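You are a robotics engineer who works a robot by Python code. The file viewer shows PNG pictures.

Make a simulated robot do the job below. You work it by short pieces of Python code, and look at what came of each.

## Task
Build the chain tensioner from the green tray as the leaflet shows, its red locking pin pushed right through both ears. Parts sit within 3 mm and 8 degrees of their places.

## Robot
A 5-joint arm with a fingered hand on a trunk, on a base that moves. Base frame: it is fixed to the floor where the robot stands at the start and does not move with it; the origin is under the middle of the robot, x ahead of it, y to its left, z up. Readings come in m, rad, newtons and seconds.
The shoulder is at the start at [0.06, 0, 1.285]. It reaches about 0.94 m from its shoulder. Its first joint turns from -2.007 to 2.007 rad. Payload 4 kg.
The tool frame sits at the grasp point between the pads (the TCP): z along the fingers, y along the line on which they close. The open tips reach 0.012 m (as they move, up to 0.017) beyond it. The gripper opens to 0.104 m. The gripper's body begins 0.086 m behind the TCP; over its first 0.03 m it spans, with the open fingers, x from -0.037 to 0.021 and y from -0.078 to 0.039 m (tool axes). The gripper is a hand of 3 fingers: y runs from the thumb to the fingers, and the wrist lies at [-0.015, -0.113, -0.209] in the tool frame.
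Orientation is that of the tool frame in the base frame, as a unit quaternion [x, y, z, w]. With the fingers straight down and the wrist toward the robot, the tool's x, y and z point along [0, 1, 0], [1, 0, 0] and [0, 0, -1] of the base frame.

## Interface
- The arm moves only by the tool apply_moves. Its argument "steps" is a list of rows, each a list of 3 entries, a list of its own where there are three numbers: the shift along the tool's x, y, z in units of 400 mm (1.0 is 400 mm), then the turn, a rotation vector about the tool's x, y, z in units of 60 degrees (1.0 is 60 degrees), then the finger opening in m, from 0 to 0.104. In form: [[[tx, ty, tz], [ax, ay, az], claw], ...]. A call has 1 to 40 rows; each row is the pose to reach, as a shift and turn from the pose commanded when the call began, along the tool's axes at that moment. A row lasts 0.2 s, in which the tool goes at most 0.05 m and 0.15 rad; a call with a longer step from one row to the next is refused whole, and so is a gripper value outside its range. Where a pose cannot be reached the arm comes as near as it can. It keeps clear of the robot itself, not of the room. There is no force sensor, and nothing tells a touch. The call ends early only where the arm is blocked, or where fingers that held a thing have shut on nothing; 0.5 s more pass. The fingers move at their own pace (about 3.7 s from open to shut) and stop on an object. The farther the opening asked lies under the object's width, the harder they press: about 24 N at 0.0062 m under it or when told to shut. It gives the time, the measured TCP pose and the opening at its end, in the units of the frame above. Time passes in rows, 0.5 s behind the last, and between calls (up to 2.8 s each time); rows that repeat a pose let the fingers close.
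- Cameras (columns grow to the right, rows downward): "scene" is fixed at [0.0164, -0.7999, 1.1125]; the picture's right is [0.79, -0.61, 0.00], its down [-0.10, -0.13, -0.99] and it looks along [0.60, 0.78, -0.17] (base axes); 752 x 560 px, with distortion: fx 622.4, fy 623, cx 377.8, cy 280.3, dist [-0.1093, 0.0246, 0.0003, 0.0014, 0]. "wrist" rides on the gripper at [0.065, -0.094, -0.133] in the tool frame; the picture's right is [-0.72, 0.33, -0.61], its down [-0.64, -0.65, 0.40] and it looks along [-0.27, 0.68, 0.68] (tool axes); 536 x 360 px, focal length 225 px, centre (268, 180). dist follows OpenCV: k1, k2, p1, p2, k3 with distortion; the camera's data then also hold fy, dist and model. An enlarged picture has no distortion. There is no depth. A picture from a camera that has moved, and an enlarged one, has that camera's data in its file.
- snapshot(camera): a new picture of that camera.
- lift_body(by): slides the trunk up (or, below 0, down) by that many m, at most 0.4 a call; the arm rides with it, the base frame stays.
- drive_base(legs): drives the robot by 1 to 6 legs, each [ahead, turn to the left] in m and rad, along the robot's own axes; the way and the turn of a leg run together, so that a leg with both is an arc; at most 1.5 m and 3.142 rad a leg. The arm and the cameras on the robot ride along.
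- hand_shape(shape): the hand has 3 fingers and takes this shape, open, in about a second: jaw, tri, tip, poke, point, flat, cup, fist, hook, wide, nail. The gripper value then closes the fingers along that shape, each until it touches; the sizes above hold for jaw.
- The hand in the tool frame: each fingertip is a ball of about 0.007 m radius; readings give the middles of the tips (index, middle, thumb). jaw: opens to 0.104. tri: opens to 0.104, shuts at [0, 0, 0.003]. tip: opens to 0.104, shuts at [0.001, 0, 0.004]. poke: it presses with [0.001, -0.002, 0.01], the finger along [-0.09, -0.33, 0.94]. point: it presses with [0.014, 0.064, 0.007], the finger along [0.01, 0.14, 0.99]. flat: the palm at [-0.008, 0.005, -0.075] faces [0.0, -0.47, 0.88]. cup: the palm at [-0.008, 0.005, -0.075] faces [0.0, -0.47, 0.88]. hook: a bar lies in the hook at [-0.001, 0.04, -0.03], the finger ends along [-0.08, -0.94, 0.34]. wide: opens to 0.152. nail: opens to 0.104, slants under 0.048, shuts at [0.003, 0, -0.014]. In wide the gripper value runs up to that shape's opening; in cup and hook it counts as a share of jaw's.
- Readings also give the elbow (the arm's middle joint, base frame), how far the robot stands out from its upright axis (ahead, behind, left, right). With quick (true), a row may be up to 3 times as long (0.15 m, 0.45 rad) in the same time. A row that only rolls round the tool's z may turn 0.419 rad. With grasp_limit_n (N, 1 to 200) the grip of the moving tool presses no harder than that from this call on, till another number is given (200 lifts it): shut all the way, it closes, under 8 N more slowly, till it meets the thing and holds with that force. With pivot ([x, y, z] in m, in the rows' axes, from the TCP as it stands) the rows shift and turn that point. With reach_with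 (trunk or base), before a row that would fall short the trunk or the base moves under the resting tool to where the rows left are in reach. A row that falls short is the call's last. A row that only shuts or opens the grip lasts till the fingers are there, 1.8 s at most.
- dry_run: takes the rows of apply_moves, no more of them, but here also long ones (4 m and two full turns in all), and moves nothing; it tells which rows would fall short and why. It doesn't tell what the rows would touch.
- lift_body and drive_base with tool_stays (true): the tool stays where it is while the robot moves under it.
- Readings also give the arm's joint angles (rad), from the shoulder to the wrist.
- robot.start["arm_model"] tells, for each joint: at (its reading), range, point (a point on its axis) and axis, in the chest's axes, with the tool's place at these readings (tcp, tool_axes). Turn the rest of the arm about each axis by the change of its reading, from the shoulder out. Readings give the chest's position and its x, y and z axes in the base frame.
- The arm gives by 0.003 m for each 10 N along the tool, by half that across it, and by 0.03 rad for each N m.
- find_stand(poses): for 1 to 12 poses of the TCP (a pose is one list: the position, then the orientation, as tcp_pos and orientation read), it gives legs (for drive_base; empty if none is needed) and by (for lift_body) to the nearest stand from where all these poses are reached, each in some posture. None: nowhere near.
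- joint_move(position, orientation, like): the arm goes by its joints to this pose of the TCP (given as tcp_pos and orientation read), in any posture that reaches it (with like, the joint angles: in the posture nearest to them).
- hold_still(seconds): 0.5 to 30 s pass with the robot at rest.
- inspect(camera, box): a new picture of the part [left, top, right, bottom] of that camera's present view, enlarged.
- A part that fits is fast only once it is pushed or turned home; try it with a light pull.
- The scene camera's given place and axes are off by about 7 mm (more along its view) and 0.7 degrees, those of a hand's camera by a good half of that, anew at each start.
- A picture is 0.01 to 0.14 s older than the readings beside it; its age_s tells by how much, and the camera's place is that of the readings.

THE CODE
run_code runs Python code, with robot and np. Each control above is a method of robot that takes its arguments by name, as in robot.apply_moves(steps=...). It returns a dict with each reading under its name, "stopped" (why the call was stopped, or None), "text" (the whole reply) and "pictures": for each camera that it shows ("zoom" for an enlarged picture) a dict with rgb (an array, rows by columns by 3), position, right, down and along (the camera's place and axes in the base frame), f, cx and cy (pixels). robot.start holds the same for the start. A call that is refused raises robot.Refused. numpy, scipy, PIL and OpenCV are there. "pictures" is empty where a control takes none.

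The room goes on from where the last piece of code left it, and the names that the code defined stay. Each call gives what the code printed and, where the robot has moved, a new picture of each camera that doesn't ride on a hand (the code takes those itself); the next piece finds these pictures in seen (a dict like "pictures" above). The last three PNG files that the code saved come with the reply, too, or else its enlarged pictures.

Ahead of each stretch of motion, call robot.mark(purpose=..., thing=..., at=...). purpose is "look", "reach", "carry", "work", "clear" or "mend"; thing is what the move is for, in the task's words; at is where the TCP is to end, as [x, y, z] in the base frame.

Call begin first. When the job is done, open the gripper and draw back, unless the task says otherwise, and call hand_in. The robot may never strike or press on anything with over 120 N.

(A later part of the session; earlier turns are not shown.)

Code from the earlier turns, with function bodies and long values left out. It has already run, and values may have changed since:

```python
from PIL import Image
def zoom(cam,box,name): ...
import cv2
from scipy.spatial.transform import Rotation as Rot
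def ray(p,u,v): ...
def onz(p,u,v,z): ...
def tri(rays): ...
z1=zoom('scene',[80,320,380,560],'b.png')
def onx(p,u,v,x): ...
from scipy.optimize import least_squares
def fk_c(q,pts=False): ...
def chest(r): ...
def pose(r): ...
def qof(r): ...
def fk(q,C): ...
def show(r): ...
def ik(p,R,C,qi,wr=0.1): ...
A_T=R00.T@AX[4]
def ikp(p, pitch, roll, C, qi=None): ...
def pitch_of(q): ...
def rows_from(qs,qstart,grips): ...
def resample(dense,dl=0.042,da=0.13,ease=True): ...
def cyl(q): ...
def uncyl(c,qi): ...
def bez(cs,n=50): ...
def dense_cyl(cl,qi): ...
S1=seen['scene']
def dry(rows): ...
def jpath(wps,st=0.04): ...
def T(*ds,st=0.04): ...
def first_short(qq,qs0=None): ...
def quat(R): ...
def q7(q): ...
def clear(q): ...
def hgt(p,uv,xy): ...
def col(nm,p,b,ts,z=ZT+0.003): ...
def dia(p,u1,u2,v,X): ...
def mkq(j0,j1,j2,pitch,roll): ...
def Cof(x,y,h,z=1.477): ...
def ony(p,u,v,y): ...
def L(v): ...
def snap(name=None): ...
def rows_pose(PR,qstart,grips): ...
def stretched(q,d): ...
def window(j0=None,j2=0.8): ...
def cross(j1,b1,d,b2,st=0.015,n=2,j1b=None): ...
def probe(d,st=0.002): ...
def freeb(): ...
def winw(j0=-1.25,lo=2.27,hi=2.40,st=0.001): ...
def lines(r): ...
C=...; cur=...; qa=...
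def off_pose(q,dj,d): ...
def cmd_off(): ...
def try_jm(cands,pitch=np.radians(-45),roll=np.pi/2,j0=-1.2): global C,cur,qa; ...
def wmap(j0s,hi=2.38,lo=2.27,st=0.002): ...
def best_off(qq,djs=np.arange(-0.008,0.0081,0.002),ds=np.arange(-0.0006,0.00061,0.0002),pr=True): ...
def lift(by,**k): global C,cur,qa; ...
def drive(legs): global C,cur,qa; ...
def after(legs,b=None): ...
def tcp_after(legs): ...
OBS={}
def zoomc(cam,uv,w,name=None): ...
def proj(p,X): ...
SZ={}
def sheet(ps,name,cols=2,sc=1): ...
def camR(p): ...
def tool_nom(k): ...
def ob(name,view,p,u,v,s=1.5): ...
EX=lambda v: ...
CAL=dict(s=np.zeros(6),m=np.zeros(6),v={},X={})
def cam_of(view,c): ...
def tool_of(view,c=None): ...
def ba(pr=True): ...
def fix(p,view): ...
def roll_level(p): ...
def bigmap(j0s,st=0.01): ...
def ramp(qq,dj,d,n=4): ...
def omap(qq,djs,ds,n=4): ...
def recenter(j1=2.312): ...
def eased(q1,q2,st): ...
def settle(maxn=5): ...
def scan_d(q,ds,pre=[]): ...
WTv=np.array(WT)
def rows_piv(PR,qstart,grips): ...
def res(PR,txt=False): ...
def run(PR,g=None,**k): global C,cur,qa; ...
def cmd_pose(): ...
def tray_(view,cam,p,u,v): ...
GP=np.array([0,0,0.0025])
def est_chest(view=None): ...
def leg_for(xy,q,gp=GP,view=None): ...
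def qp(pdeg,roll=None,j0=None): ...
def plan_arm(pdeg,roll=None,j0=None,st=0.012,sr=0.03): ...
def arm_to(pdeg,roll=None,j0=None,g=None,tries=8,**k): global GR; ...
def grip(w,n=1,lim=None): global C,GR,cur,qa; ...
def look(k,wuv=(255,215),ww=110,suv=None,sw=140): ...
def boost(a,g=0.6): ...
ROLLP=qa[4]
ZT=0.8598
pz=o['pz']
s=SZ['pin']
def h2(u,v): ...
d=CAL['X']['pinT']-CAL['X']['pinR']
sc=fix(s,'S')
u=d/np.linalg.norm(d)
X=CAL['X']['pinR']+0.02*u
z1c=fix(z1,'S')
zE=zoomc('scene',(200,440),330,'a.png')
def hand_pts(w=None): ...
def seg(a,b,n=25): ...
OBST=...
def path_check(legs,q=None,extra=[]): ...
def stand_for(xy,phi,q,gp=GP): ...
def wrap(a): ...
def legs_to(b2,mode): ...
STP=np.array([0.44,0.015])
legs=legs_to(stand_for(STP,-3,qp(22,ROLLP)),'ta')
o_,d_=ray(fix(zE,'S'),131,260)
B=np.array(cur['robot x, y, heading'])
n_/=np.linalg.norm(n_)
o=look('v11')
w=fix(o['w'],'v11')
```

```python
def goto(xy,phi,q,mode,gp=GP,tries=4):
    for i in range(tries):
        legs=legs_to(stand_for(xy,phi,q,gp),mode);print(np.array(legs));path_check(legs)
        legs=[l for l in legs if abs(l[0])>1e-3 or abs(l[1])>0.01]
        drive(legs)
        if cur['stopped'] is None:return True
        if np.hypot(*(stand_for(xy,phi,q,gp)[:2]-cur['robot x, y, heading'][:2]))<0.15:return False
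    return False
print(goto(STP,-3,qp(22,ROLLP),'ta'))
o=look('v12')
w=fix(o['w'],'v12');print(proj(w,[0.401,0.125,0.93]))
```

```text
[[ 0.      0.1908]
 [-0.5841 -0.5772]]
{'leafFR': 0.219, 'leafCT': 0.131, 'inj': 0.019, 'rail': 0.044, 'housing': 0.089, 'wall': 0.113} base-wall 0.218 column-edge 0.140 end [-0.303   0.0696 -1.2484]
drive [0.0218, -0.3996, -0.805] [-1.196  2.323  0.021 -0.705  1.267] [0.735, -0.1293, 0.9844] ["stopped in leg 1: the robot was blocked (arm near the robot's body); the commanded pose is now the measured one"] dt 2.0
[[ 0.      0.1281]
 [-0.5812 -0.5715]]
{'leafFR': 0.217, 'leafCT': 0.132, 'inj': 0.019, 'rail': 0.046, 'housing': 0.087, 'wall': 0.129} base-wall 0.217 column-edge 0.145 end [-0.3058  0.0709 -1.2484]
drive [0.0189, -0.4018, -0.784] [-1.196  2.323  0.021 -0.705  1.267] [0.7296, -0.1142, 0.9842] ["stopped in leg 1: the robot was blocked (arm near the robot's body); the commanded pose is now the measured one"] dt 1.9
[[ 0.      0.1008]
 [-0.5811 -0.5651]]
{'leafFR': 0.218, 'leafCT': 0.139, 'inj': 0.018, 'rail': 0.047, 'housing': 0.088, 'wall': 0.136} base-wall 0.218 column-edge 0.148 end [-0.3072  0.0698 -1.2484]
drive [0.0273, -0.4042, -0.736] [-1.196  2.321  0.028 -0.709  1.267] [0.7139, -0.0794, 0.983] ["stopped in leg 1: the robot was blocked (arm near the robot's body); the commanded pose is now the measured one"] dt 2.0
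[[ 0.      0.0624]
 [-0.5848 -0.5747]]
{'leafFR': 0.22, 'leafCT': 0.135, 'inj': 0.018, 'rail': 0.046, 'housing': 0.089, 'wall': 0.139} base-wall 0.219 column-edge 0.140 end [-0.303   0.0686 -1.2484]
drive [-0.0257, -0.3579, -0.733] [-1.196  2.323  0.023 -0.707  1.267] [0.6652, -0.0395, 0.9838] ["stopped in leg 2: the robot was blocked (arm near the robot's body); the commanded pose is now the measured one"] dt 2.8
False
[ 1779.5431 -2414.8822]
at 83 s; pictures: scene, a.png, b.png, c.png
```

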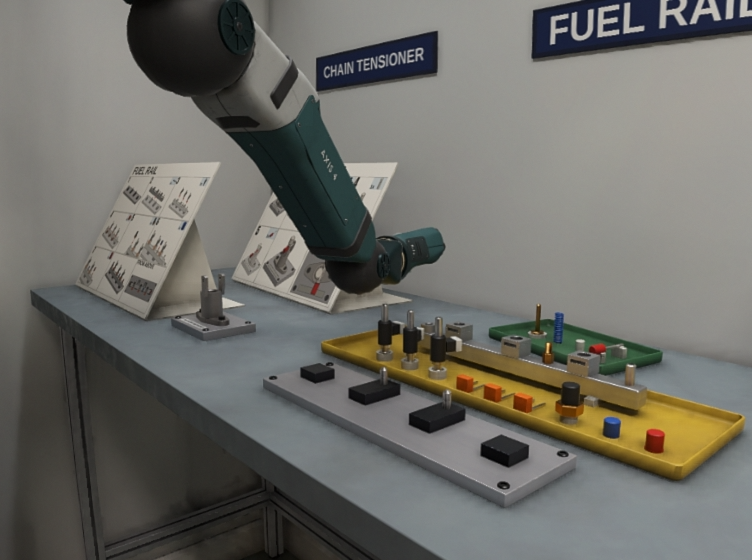

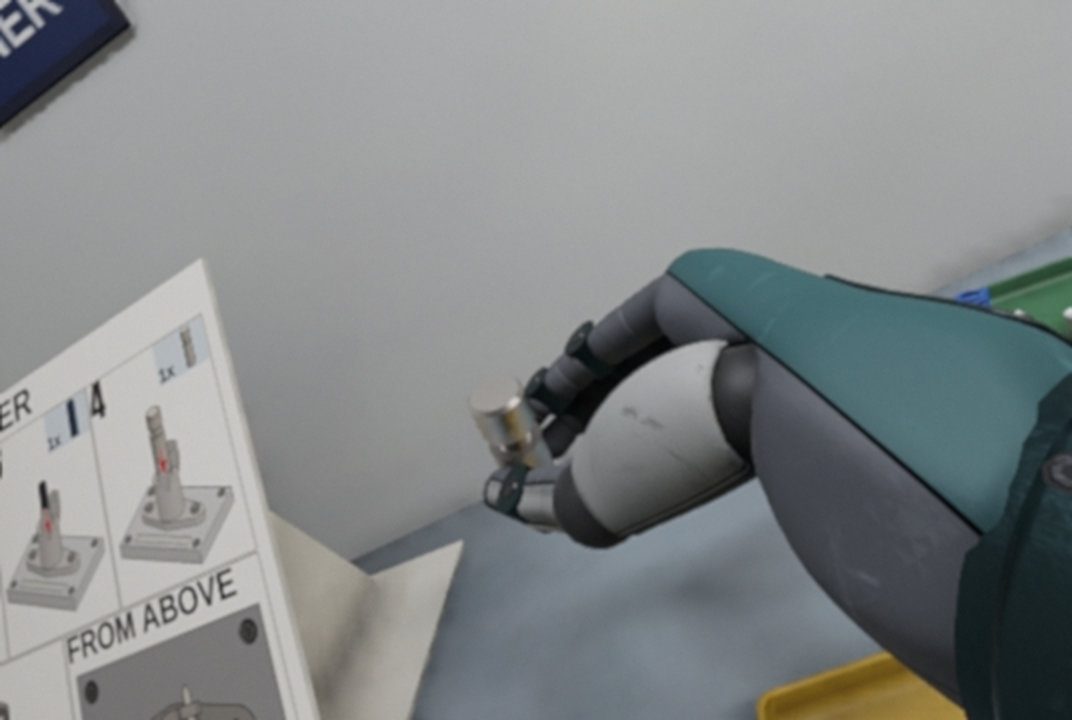

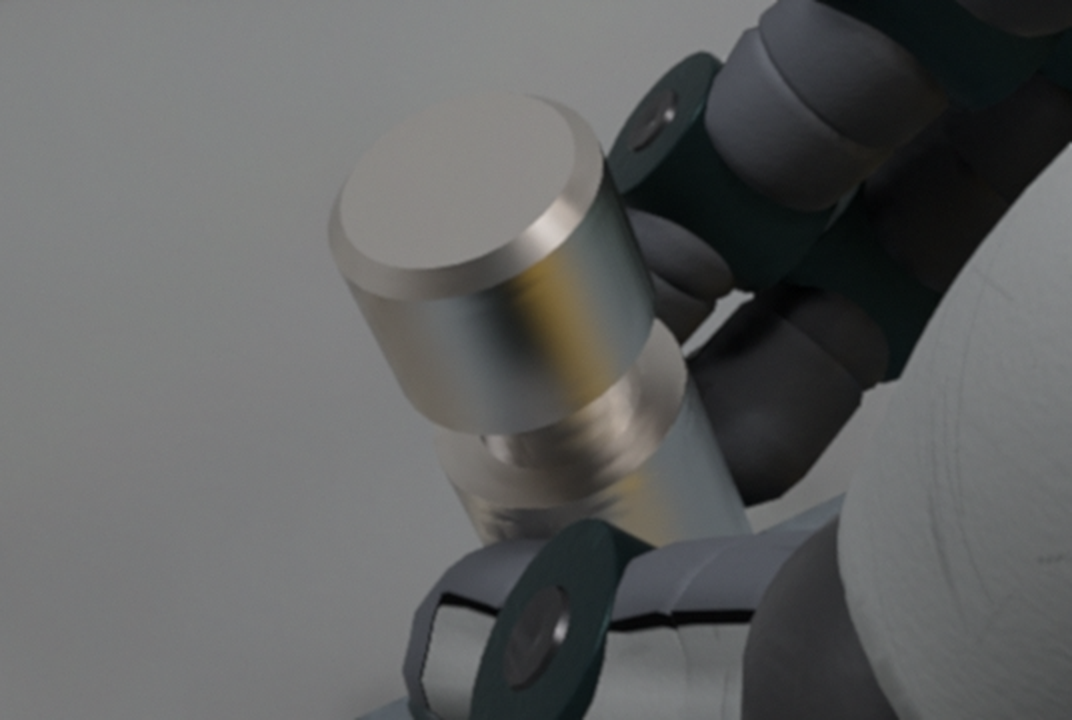

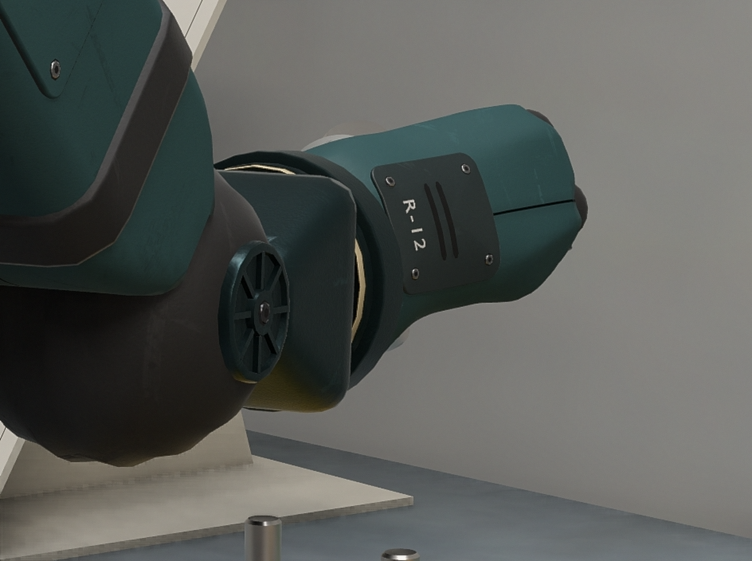

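```python
def center(j1=2.309,j2=0.036):
    run([fk_c(q) for q in jpath([qa,mkq(-1.192,j1,j2,pitch_of(qa),qa[4])],0.005)])
robot.mark(purpose='mend',thing='arm posture, while carrying the plunger',at=cur['tcp_pos'])
center()
robot.mark(purpose='carry',thing='plunger',at=[0.44,0.015,0.90])
if qa[1]<2.316:print(goto(STP,-3,qp(22,ROLLP),'ta',tries=1))
```

```text
[-1.194  2.313  0.033 -0.707  1.267] pitch 3.9 [0.6686, -0.0398, 0.9854] 0.0135 []
[[ 0.     -0.0006]
 [-0.5193 -0.5128]]
{'leafFR': 0.217, 'leafCT': 0.132, 'inj': 0.024, 'rail': 0.064, 'housing': 0.087, 'wall': 0.186} base-wall 0.216 column-edge 0.190 end [-0.3073  0.0713 -1.2464]
drive [-0.2966, 0.0629, -1.253] [-1.192  2.307  0.044 -0.712  1.267] [0.4612, -0.0009, 0.9858] ['stopped in leg 1: the held thing left the tool; the commanded pose is now the measured one'] dt 4.6
False
at 89 s; pictures: scene
```

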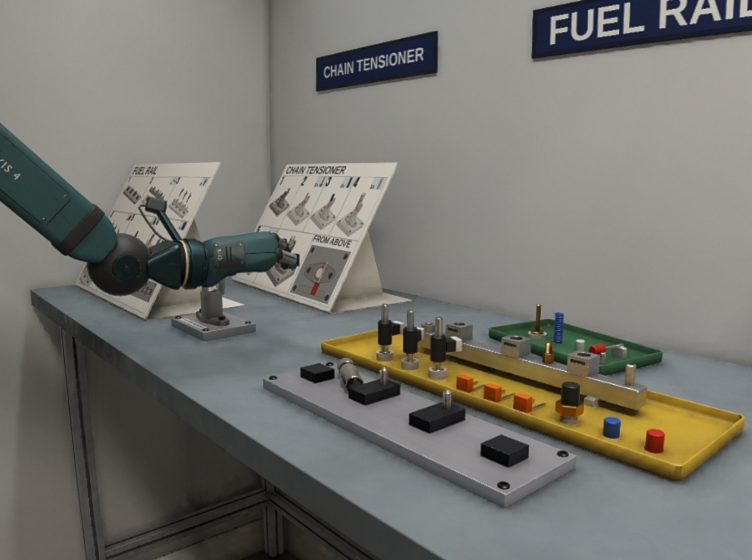

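```python
print(cur['text'])
cur=robot.hold_still(seconds=2);qa=qof(cur);C=chest(cur)
S2=robot.snapshot(camera='scene')['pictures']['scene']
zoomc('scene',(370,370),260,'a.png');snap('b.png');
```

```text
clock: 88.6
tcp_pos: [0.4612, -0.0009, 0.9858]
orientation: [0.728, 0.297, 0.608, -0.112]
gripper_width: 0.0
shape: jaw
fingertips: [[0.0076, 0.0029, 0.0044], [-0.0115, 0.0008, 0.0028], [-0.0017, -0.0045, 0.0025]]
joint angles: [-1.192, 2.307, 0.0, 0.044, 0.0, -0.712, 1.267]
elbow: [-0.0485, -0.0082, 1.2191]
trunk travel left (down, up): [-0.99, 0.0]
robot x, y, heading: [-0.2966, 0.0629, -1.253]
stands out: [0.364, 0.286, 0.718, 0.326]
chest position: [-0.298, 0.0631, 1.4766]
chest axes: [[0.3121, -0.95, 0.0], [0.95, 0.3121, -0.0002], [0.0002, 0.0001, 1.0]]
stopped in leg 1: the held thing left the tool; the commanded pose is now the measured one
at 91 s; pictures: scene, a.png, b.png
```

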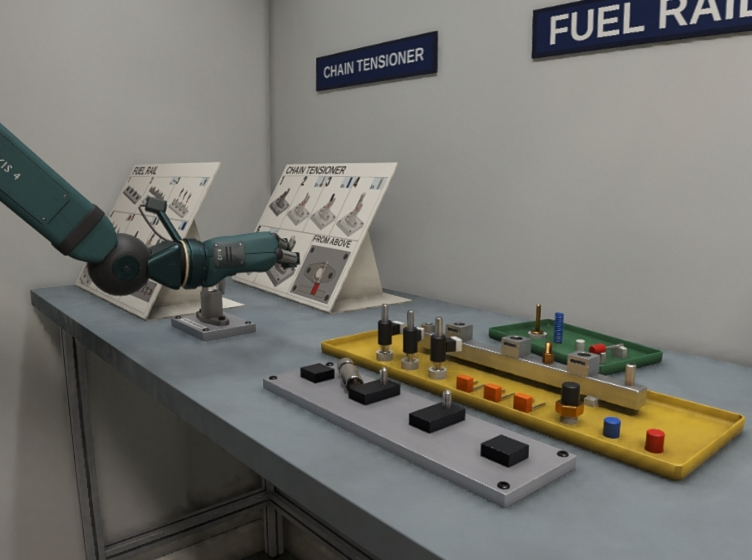

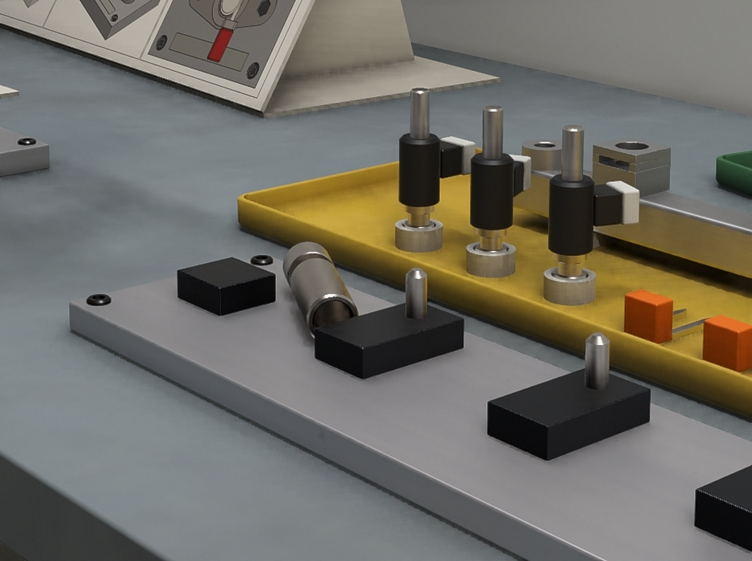

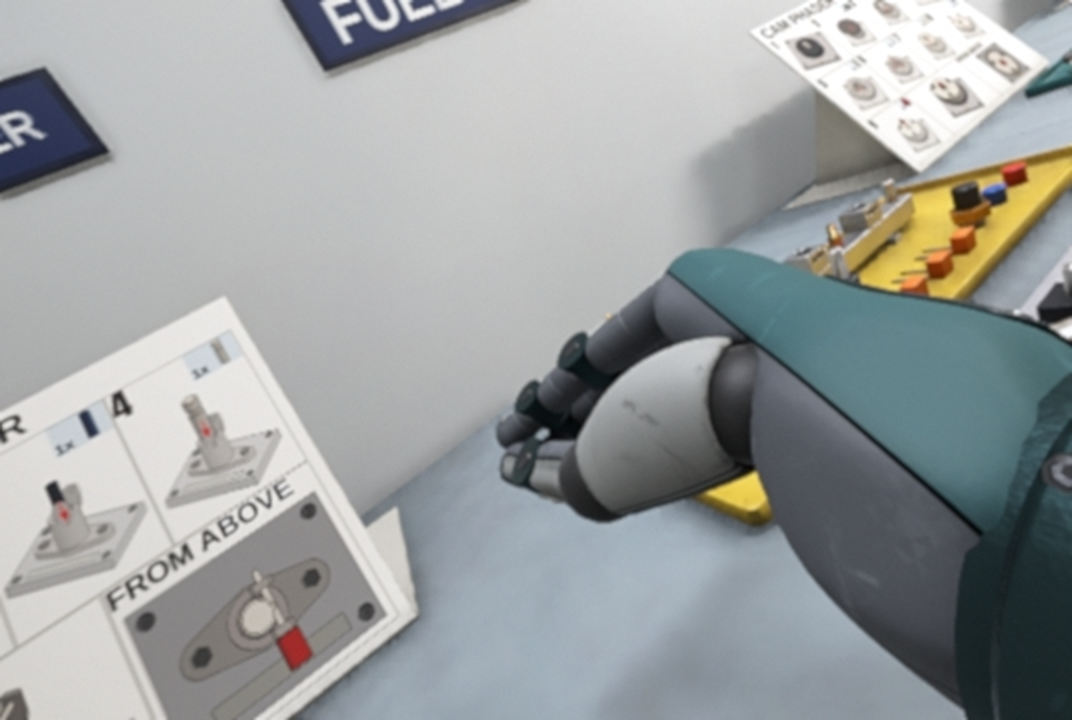

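```python
d=np.abs(cv2.GaussianBlur(S2['rgb'].astype(np.float32),(0,0),1)-cv2.GaussianBlur(S1['rgb'].astype(np.float32),(0,0),1)).max(2)
Image.fromarray(np.clip(d[270:520,250:752]*6,0,255).astype(np.uint8)).resize((1004,500)).save('a.png')
def overlay(p,view,cam,tips=None,extra=[],sc=2):
    pf=fix(p,view if cam=='w' else 'S');pt,Rt=tool_of(view)
    im=cv2.resize(np.array(p['rgb']),None,fx=sc,fy=sc,interpolation=cv2.INTER_CUBIC)
    for t in (OBS[view]['r']['fingertips'] if tips is None else tips):
        X=pt+Rt@np.array(t);uv=(proj(pf,X)+0.5)*sc-0.5;r_=0.0072*pf['f']/((X-pf['position'])@pf['along'])*sc
        cv2.circle(im,tuple(int(round(x)) for x in uv),int(r_),(255,255,0),1,cv2.LINE_AA)
    for poly in extra:
        uv=np.array([(proj(pf,X)+0.5)*sc-0.5 for X in poly]);cv2.polylines(im,[np.round(uv*16).astype(np.int32)],False,(255,0,255),1,cv2.LINE_AA,4)
    return im
def circ(c,u,r,n=48):
    u=np.array(u,float);u/=np.linalg.norm(u);a=np.cross(u,[0.3,0.9,0.1]);a/=np.linalg.norm(a);b=np.cross(u,a)
    t=np.linspace(0,2*np.pi,n+1);return np.array(c)+r*(np.outer(np.cos(t),a)+np.outer(np.sin(t),b))
def plunger(top,u):return [circ(np.array(top)-np.array(u)*h,u,r) for h,r in ((0,0.0087),(0.0015,0.0101),(0.0162,0.0101),(0.0245,0.0101),(0.069,0.0101))]
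Z=np.array([0,0,1.])
Image.fromarray(overlay(OBS['v8']['wz'],'v8','w',extra=plunger(CAL['X']['plT'],Z))).save('b.png')
Image.fromarray(overlay(OBS['v8']['s'],'v8','s',extra=plunger(CAL['X']['plT'],Z))).save('c.png')
```

```text
at 91 s; pictures: a.png, b.png, c.png
```

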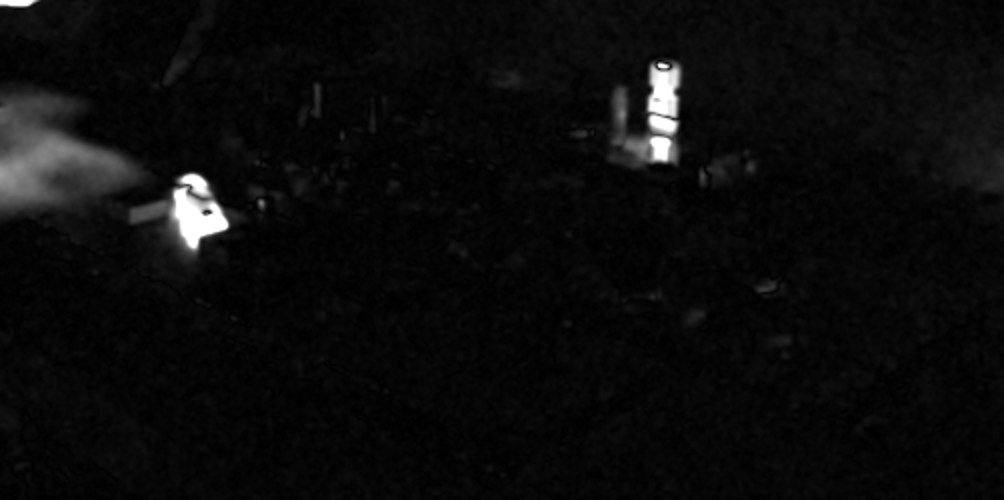

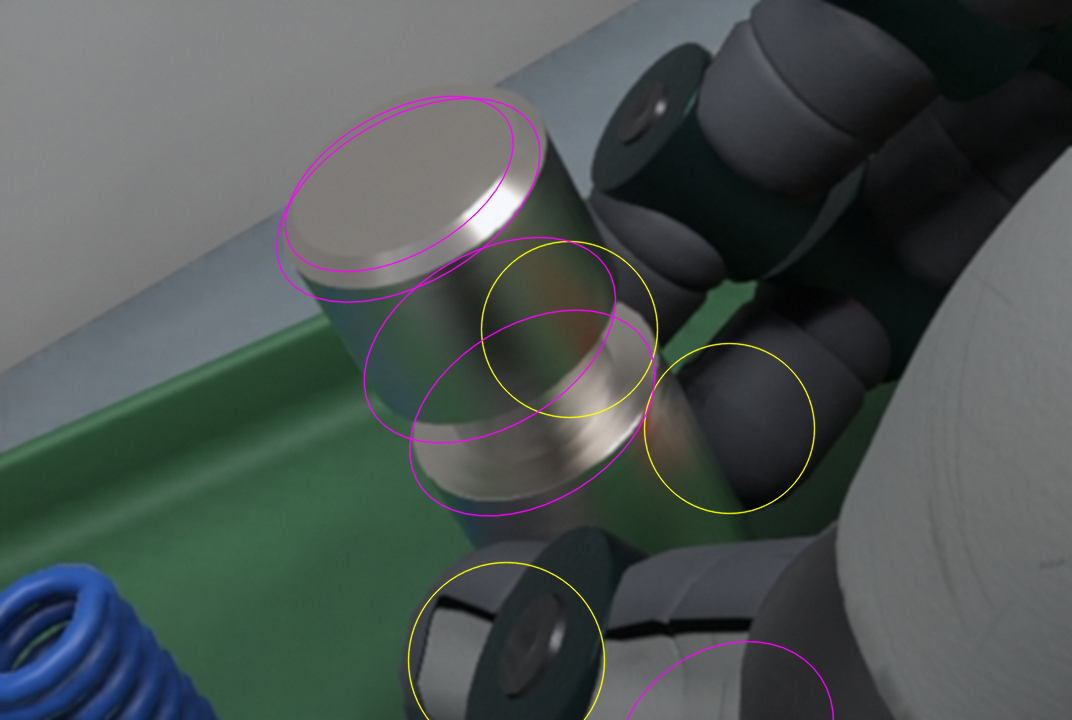

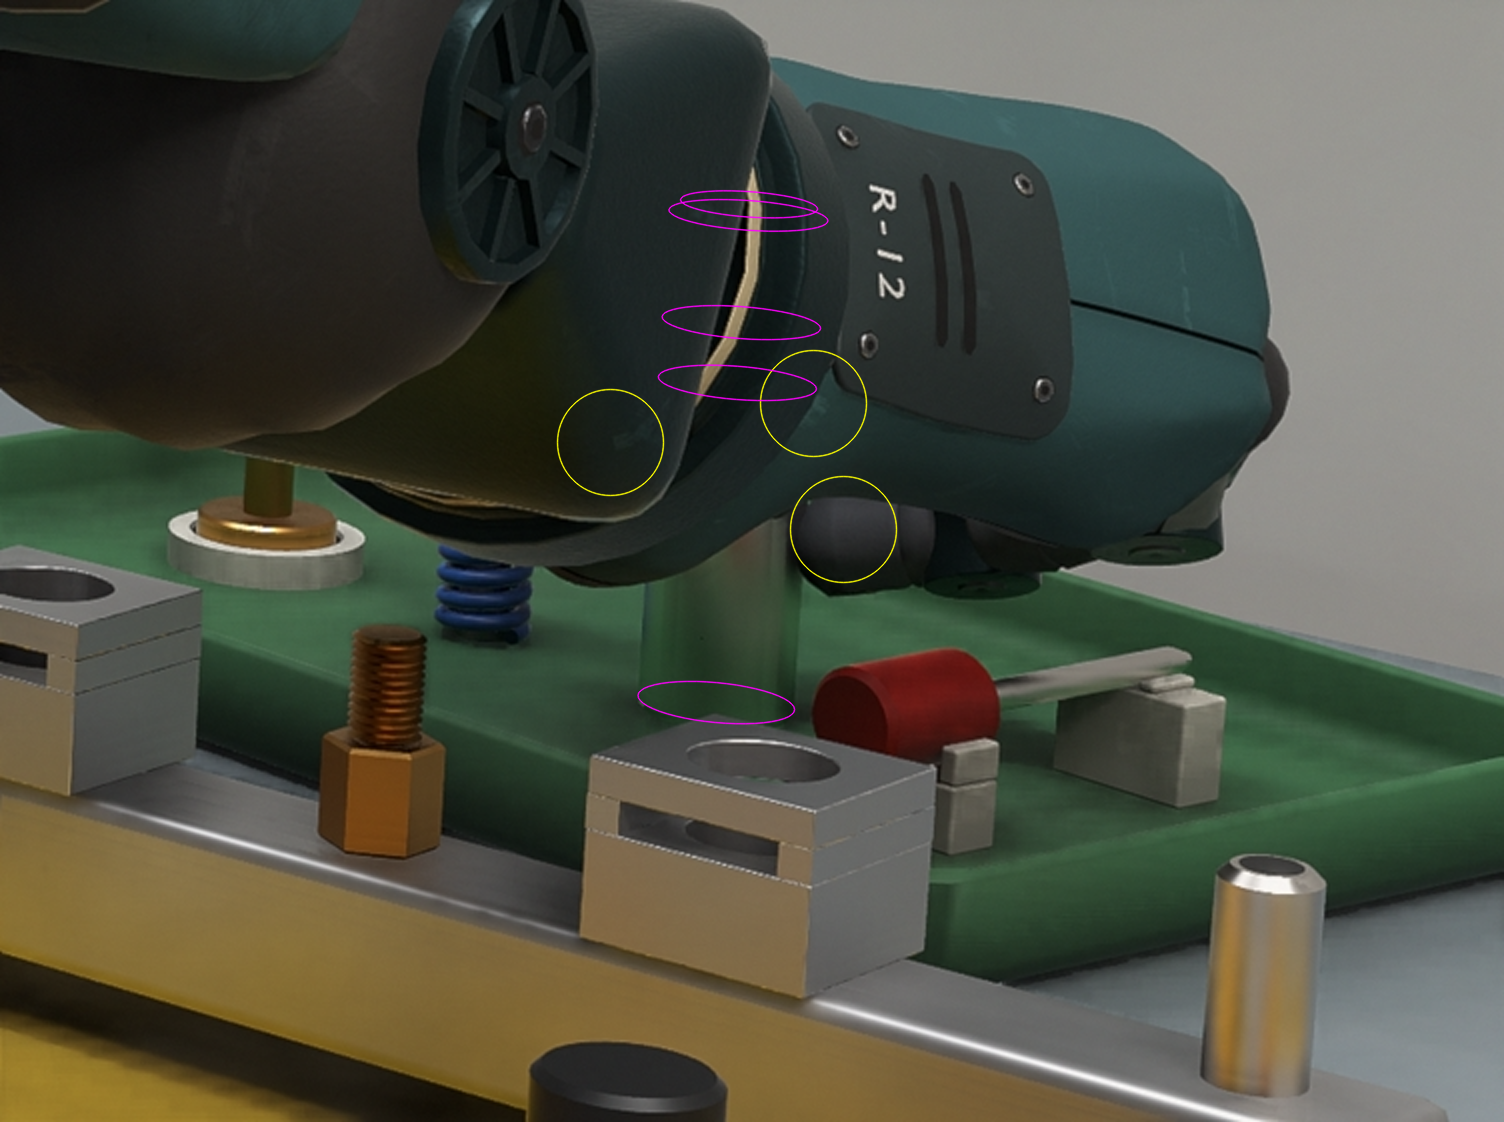

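```python
robot.mark(purpose='mend',thing='plunger',at=[0.44,-0.22,0.89])
cur=robot.hand_shape(shape='tip');qa=qof(cur);C=chest(cur);GR=cur['gripper_width'];show(cur)
o=look('v13',wuv=(290,230),ww=260)
SZ['pl']=zoomc('scene',(352,378),90,'a.png')
```

```text
{'stopped': None, 'clock': 91.5, 'tcp_pos': [0.4612, -0.0009, 0.9858], 'orientation': [0.728, 0.297, 0.608, -0.112], 'gripper_width': 0.0953, 'fingertips': [[0.0009, 0.0553, 0.0036], [-0.0086, -0.0057, -0.0443], [-0.0014, -0.0572, 0.0018]], 'joint angles': [-1.192, 2.307, 0.0, 0.044, 0.0, -0.712, 1.267], 'robot x, y, heading': [-0.2966, 0.0629, -1.253], 'chest position': [-0.2979, 0.0631, 1.4766], 'stands out': [0.364, 0.286, 0.73, 0.326]}
at 92 s; pictures: scene, b.png, c.png, a.png
```

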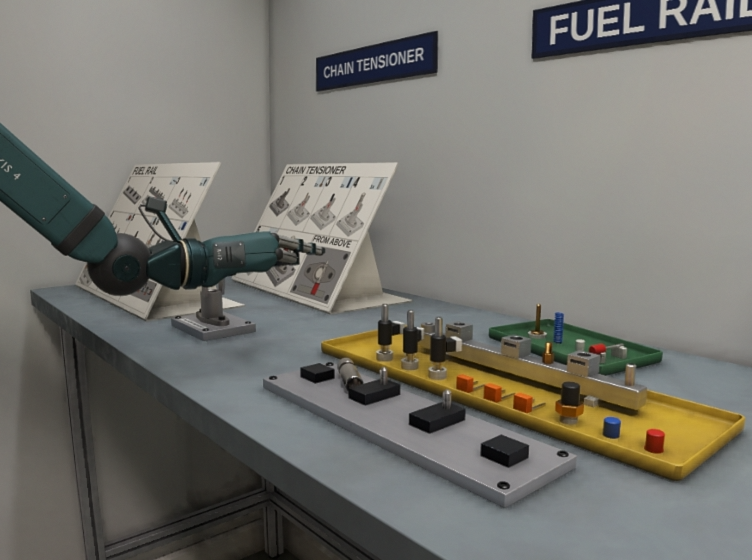

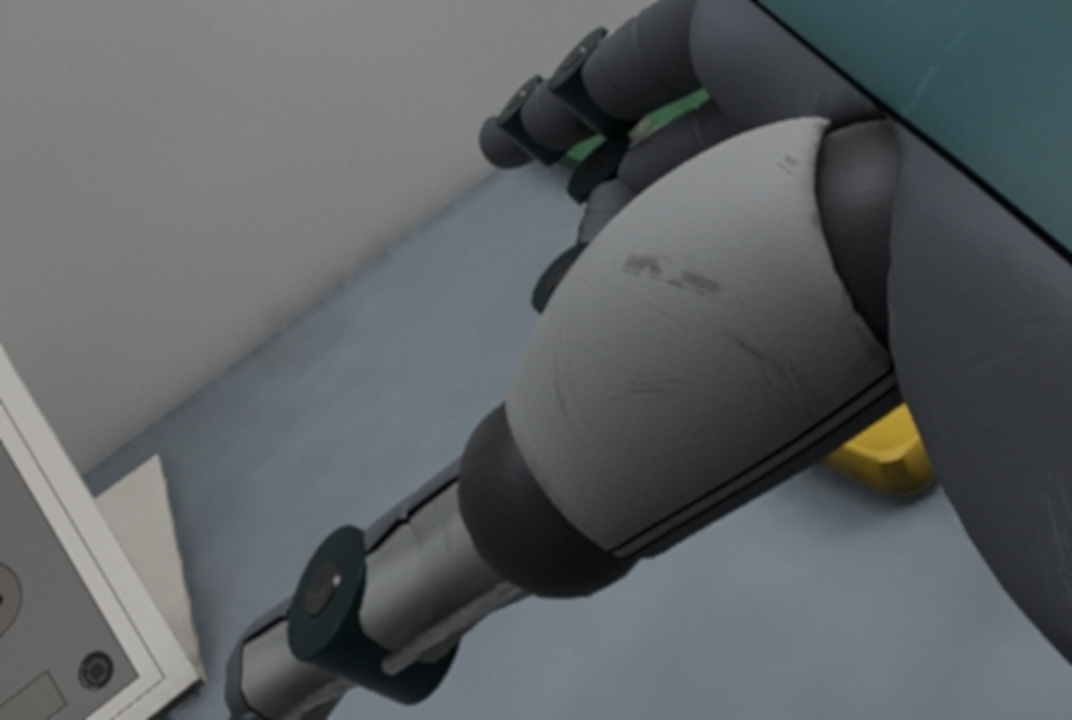

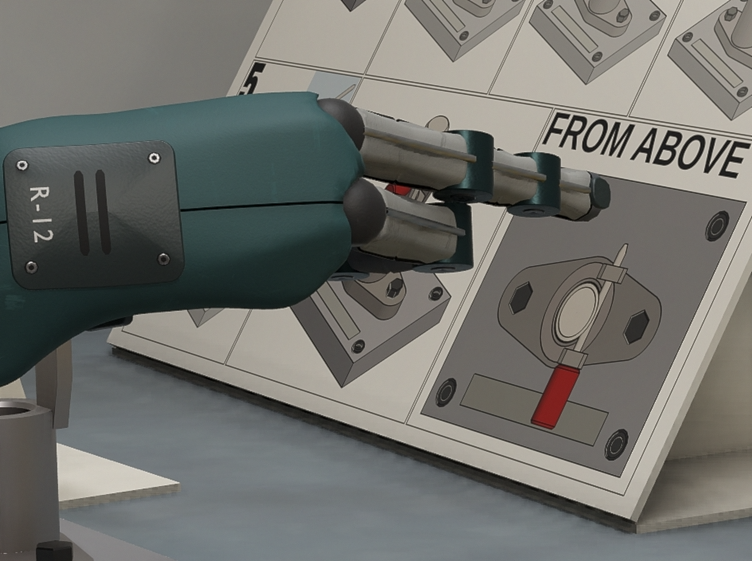

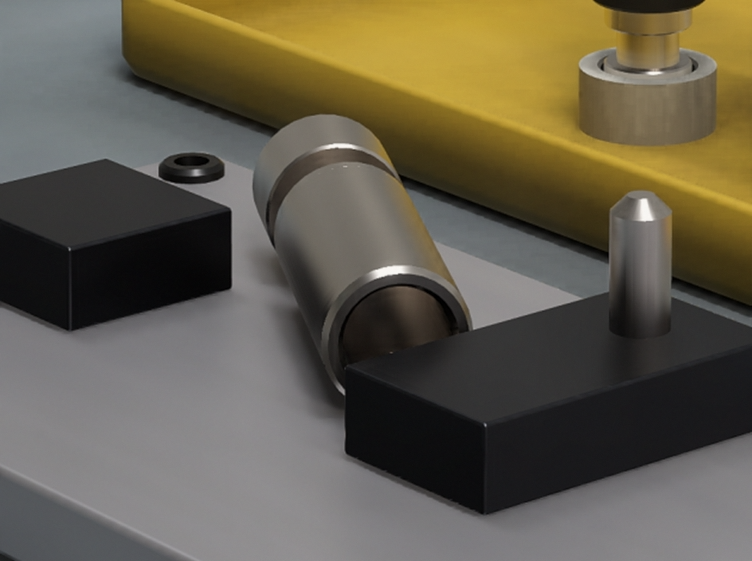

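```python
s=fix(SZ['pl'],'S');S1c=fix(S1,'S')
zP=zoomc('scene',(300,380),100);zPc=fix(zP,'S');Image.fromarray(zP['rgb']).save('b.png')
c1=onz(S1c,264,387,ZT);print(c1,hgt(S1c,(264,376),c1))
ZP=0.8738
for nm,b,t in [('b1 near-front',(71,330),(70,249)),('b1 near-back',(231,288),(231,209)),('b2 far-front',(346,454),(346,370)),('b2 near-front',(485,514),(486,425))]:col(nm,s,b,[t],ZP)
print('plate far edge',onz(s,440,244,ZP),onz(s,582,298,ZP),onz(s,240,165,ZP))
col('pin',s,(640,327),[(640,195)],ZP+0.012)
print('tray edge',onz(s,420,207,ZT),onz(s,740,340,ZT),hgt(s,(420,122),onz(s,420,207,ZT)))
E0=onz(s,396,342,ZP+0.0101);E1=onz(s,321,182,ZP+0.0101);print(E0,E1,np.linalg.norm(E1-E0),np.degrees(np.arctan2(*(E1-E0)[1::-1])),dia(s,320,473,342,E0),dia(s,338,456,342,E0))
u=(E1-E0)/np.linalg.norm(E1-E0)
Image.fromarray(overlay(SZ['pl'],'v13','s',extra=plunger(E0+u*0.0702,u))).save('a.png')
o=OBS['v13']
print('mPIP',tri([tray_('v13','w',o['wz'],298,84),tray_('v13','s',o['s'],445,205)]),'mDIP ray at x=-0.001',(lambda o_,d_:o_+d_*(-0.001-o_[0])/d_[0])(*tray_('v13','w',o['wz'],280,139)))
print('iDIP',tri([tray_('v13','w',o['wz'],260,51),tray_('v13','s',o['s'],536,157)]),'iPIP',tri([tray_('v13','w',o['wz'],289,30),tray_('v13','s',o['s'],465,134)]))
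```

```text
[ 0.3427 -0.1659  0.8598] 0.8733193853368824
b1 near-front [ 0.3774 -0.2243  0.8738] [np.float64(0.8853)]
b1 near-back [ 0.4044 -0.2228  0.8738] [np.float64(0.8852)]
b2 far-front [ 0.3808 -0.2846  0.8738] [np.float64(0.885)]
b2 near-front [ 0.3829 -0.3115  0.8738] [np.float64(0.8853)]
plate far edge [ 0.4388 -0.2246  0.8738] [ 0.441  -0.255   0.8738] [ 0.4363 -0.1771  0.8738]
pin [ 0.4192 -0.2959  0.8858] [np.float64(0.9035)]
tray edge [ 0.4712 -0.1746  0.8598] [ 0.4728 -0.2508  0.8598] 0.8734349207273322
[ 0.3936 -0.2775  0.8839] [ 0.4236 -0.2169  0.8839] 0.06762118407697242 63.666564253932215 0.019721021673474348 0.015210222007115975
mPIP (array([-0.0037,  0.0353, -0.029 ]), [np.float64(0.0014257786817199428), np.float64(0.001425778681719954)]) mDIP ray at x=-0.001 [-0.001   0.0013 -0.0348]
iDIP (array([ 0.0083,  0.055 , -0.0119]), [np.float64(0.0013619444537441852), np.float64(0.001361944453744206)]) iPIP (array([ 0.0124,  0.0465, -0.036 ]), [np.float64(0.0014841865118506367), np.float64(0.0014841865118506608)])
at 92 s; pictures: b.png, a.png
```

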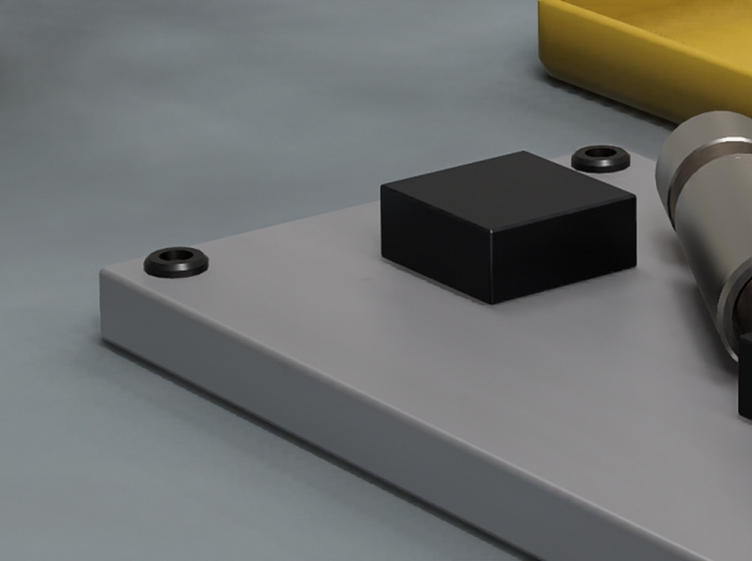

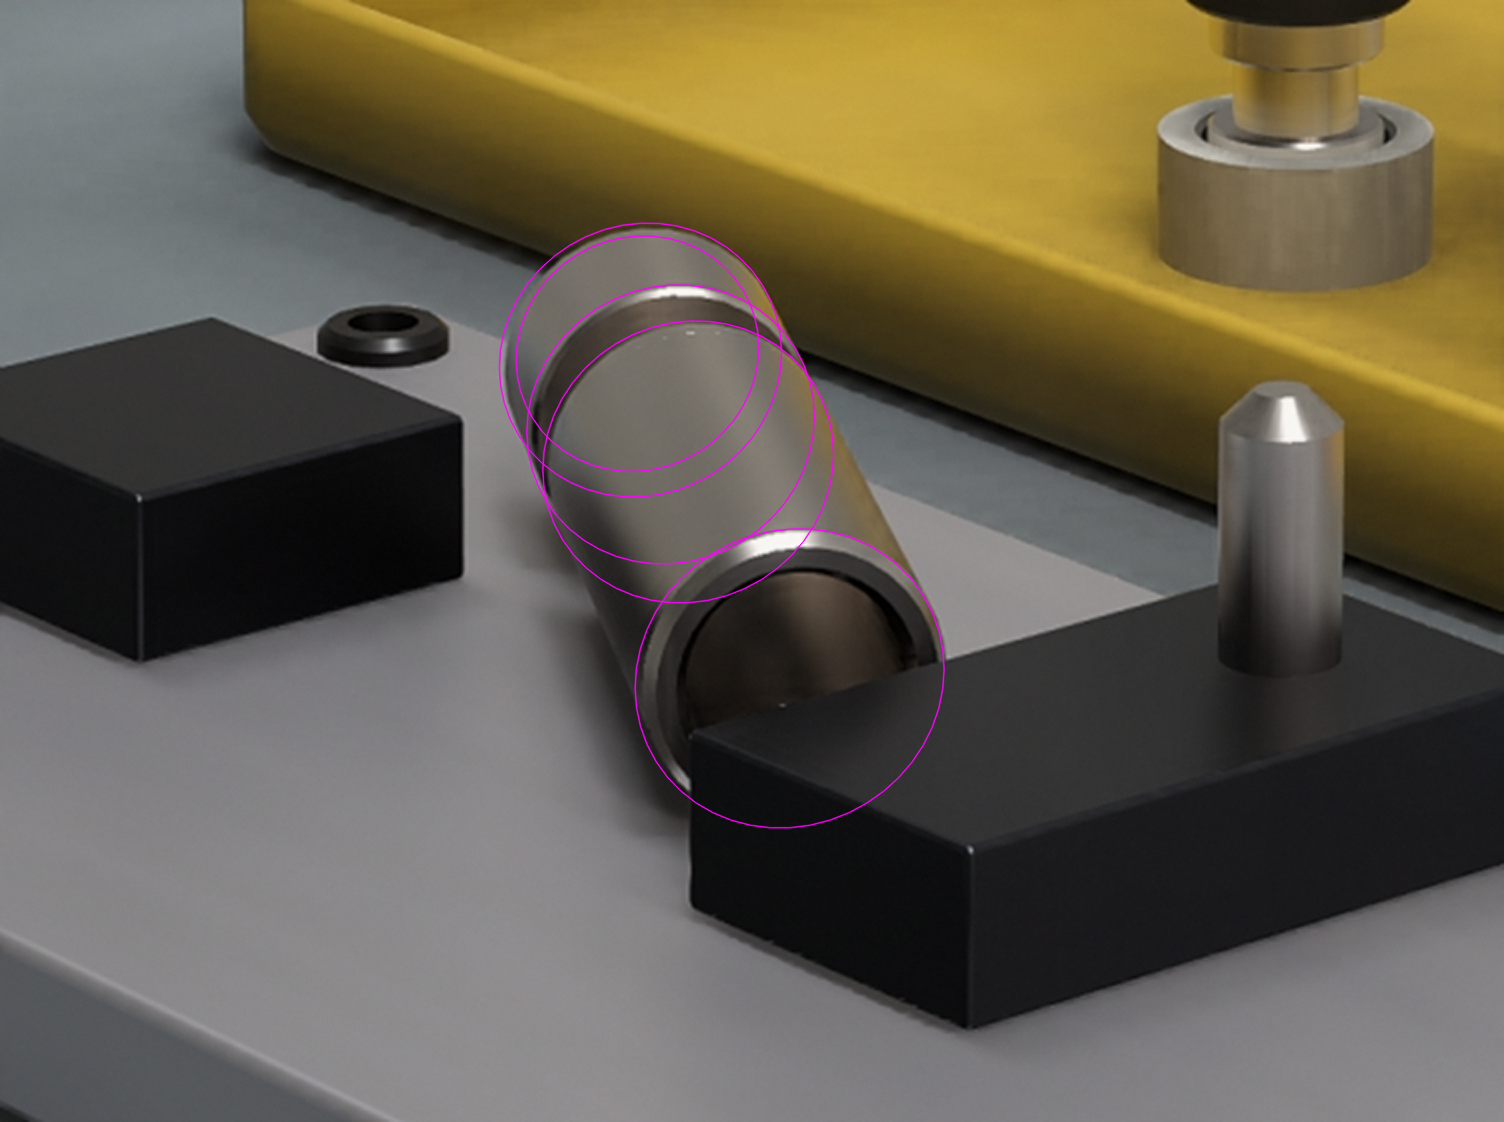

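```python
GT=np.array([0.0,0,0.003])
def hand_tip(w):
    y=w/2+0.0075;k=(y-0.030)
    ch=[([(0.001,y,0.004),(0.002,0.037+0.85*k,-0.011-0.1*k),(0.005,0.0415+0.45*k,-0.036),(0.0095,0.031,-0.074)],[0.007,0.008,0.009,0.012]),
        ([(-0.0086,-0.0057,-0.0443),(-0.009,0.005,-0.032),(-0.011,0.033,-0.031),(-0.011,0.035,-0.078)],[0.007,0.008,0.009,0.012]),
        ([(0,-y,0.0025),(0,-0.039-0.8*k,-0.020),(0.001,-0.041-0.5*k,-0.054),(0,-0.045,-0.10)],[0.008,0.009,0.0125,0.02])]
    P=[]
    for pts,rs in ch:
        for i in range(3):
            for t in np.linspace(0,1,7):P.append(np.r_[np.array(pts[i])*(1-t)+np.array(pts[i+1])*t,rs[i]*(1-t)+rs[i+1]*t])
    return np.r_[np.array(P),hand_pts()[-6:]]
def qn(p,roll):return mkq(-1.192,2.313,0.037,p,roll)
def solve_y(yaz,yel,z,gp=GT,zc=1.477):
    def f(x):
        q=qn(x[1],x[2]);p,R=fk(q,Cof(0,0,x[0]+q[0],zc))
        return [np.arctan2(R[1,1],R[0,1])-np.radians(yaz),np.arcsin(R[2,1])-np.radians(yel),((p+R@gp)[2]-z)*10]
    return least_squares(f,[np.radians(yaz+48),0.4,1.2]).x
def boxd(P,lo,hi):
    d=np.maximum(np.array(lo)-P,P-np.array(hi));return np.linalg.norm(np.maximum(d,0),axis=1)+np.minimum(d.max(1),0)
def segd(P,a,b):
    a,b=np.array(a),np.array(b);t=np.clip((P-a)@(b-a)/((b-a)@(b-a)),0,1);return np.linalg.norm(P-a-np.outer(t,b-a),axis=1)
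for yaz,yel,sh in ((-33,3,0.012),(-33,6,0.012),(-30,4,0.013),(-36,4,0.013)):
    X=E0+u*0.063+sh*np.array([u[1],-u[0],0])+[0,0,0.0012]
    x=solve_y(yaz,yel,X[2]);q=qn(x[1],x[2]);b=stand_for(X,np.degrees(x[0]),q,GT);p,R=fk(q,Cof(*b));H=hand_tip(0.022);P=p+H[:,:3]@R.T;r_=H[:,3]
    print(yaz,yel,X,np.degrees(x),b,'e',np.degrees(np.arcsin(-R[2,2])).round(1),'b1 %.4f b2 %.4f pin %.4f plate %.4f mid-body %.4f'%((boxd(P,(0.377,-0.223,0.87),(0.404,-0.197,0.8853))-r_).min(),(boxd(P,(0.381,-0.311,0.87),(0.435,-0.283,0.8853))-r_).min(),(segd(P,(0.419,-0.296,0.88),(0.419,-0.296,0.9))-r_-0.004).min(),(boxd(P,(0.34,-0.5,0.86),(0.439,-0.166,0.8738))-r_).min(),(segd(P,E0+[0.003,0,0],X-[0,0,0.0012])-r_-0.0101)[21:42].min()))
```

```text
-33 3 [ 0.4323 -0.2263  0.8851] [12.1434 27.3134 62.4176] [-0.2897 -0.3654 -0.9801] e 37.9 b1 -0.0021 b2 0.0096 pin 0.0055 plate 0.0026 mid-body -0.0014
-33 6 [ 0.4323 -0.2263  0.8851] [10.1428 26.6303 58.3742] [-0.2943 -0.3397 -1.015 ] e 39.8 b1 -0.0030 b2 0.0122 pin 0.0083 plate 0.0017 mid-body -0.0003
-30 4 [ 0.4332 -0.2268  0.8851] [14.4895 27.0869 61.0787] [-0.2826 -0.3952 -0.9391] e 38.5 b1 -0.0021 b2 0.0117 pin 0.0087 plate 0.0023 mid-body -0.0002
-36 4 [ 0.4332 -0.2268  0.8851] [ 8.4895 27.0869 61.0787] [-0.2962 -0.3194 -1.0438] e 38.5 b1 -0.0018 b2 0.0095 pin 0.0051 plate 0.0023 mid-body -0.0013
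at 92 s; pictures: none, as the robot has not moved
```

```python
def legs3(b2):
    b=np.array(cur['robot x, y, heading']);b[:2]=C[0][:2]*0.5+b[:2]*0.5;d=b2[:2]-b[:2];ang=np.arctan2(d[1],d[0]);sg=1
    if abs(wrap(ang-b[2]))>np.pi/2:ang=wrap(ang+np.pi);sg=-1
    return [[0,wrap(ang-b[2])],[sg*np.hypot(*d),0],[0,wrap(b2[2]-ang)]]
X=E0+u*0.063+0.016*np.array([u[1],-u[0],0])+[0,0,0.0008]
x=solve_y(-33,3,X[2]);qg=qn(x[1],x[2]);b2=stand_for(X,np.degrees(x[0]),qg,GT)
legs=legs3(b2);print(np.array(legs));path_check(legs)
robot.mark(purpose='mend',thing='plunger',at=L(X))
drive(legs);print(leg_for(X,qg,GT))
o=look('v14');w=fix(o['w'],'v14');uv=proj(w,E0+u*0.04);print(uv)
o['pz']=zoomc('wrist',uv,150);Image.fromarray(overlay(o['pz'],'v14','w',extra=plunger(E0+u*0.0702,u))).save('b.png')
```

```text
[[ 0.     -0.2917]
 [ 0.4295  0.    ]
 [ 0.      0.5637]]
{'leafFR': 0.2, 'leafCT': 0.223, 'inj': 0.044, 'rail': 0.117, 'housing': 0.067, 'wall': 0.376} base-wall 0.226 column-edge 0.453 end [-0.2854 -0.3665 -0.981 ]
drive [-0.2971, 0.0625, -1.297] [-1.192  2.307  0.044 -0.712  1.267] [0.4583, -0.0336, 0.9857] ["stopped in leg 1: the robot was blocked (arm near the robot's body); the commanded pose is now the measured one"] dt 2.5
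error radial 0.0252 left -0.1973  z 0.8840
[ 0.1081 -0.1293]
[494.9094 188.3389]
at 94 s; pictures: scene, a.png, c.png, b.png
```

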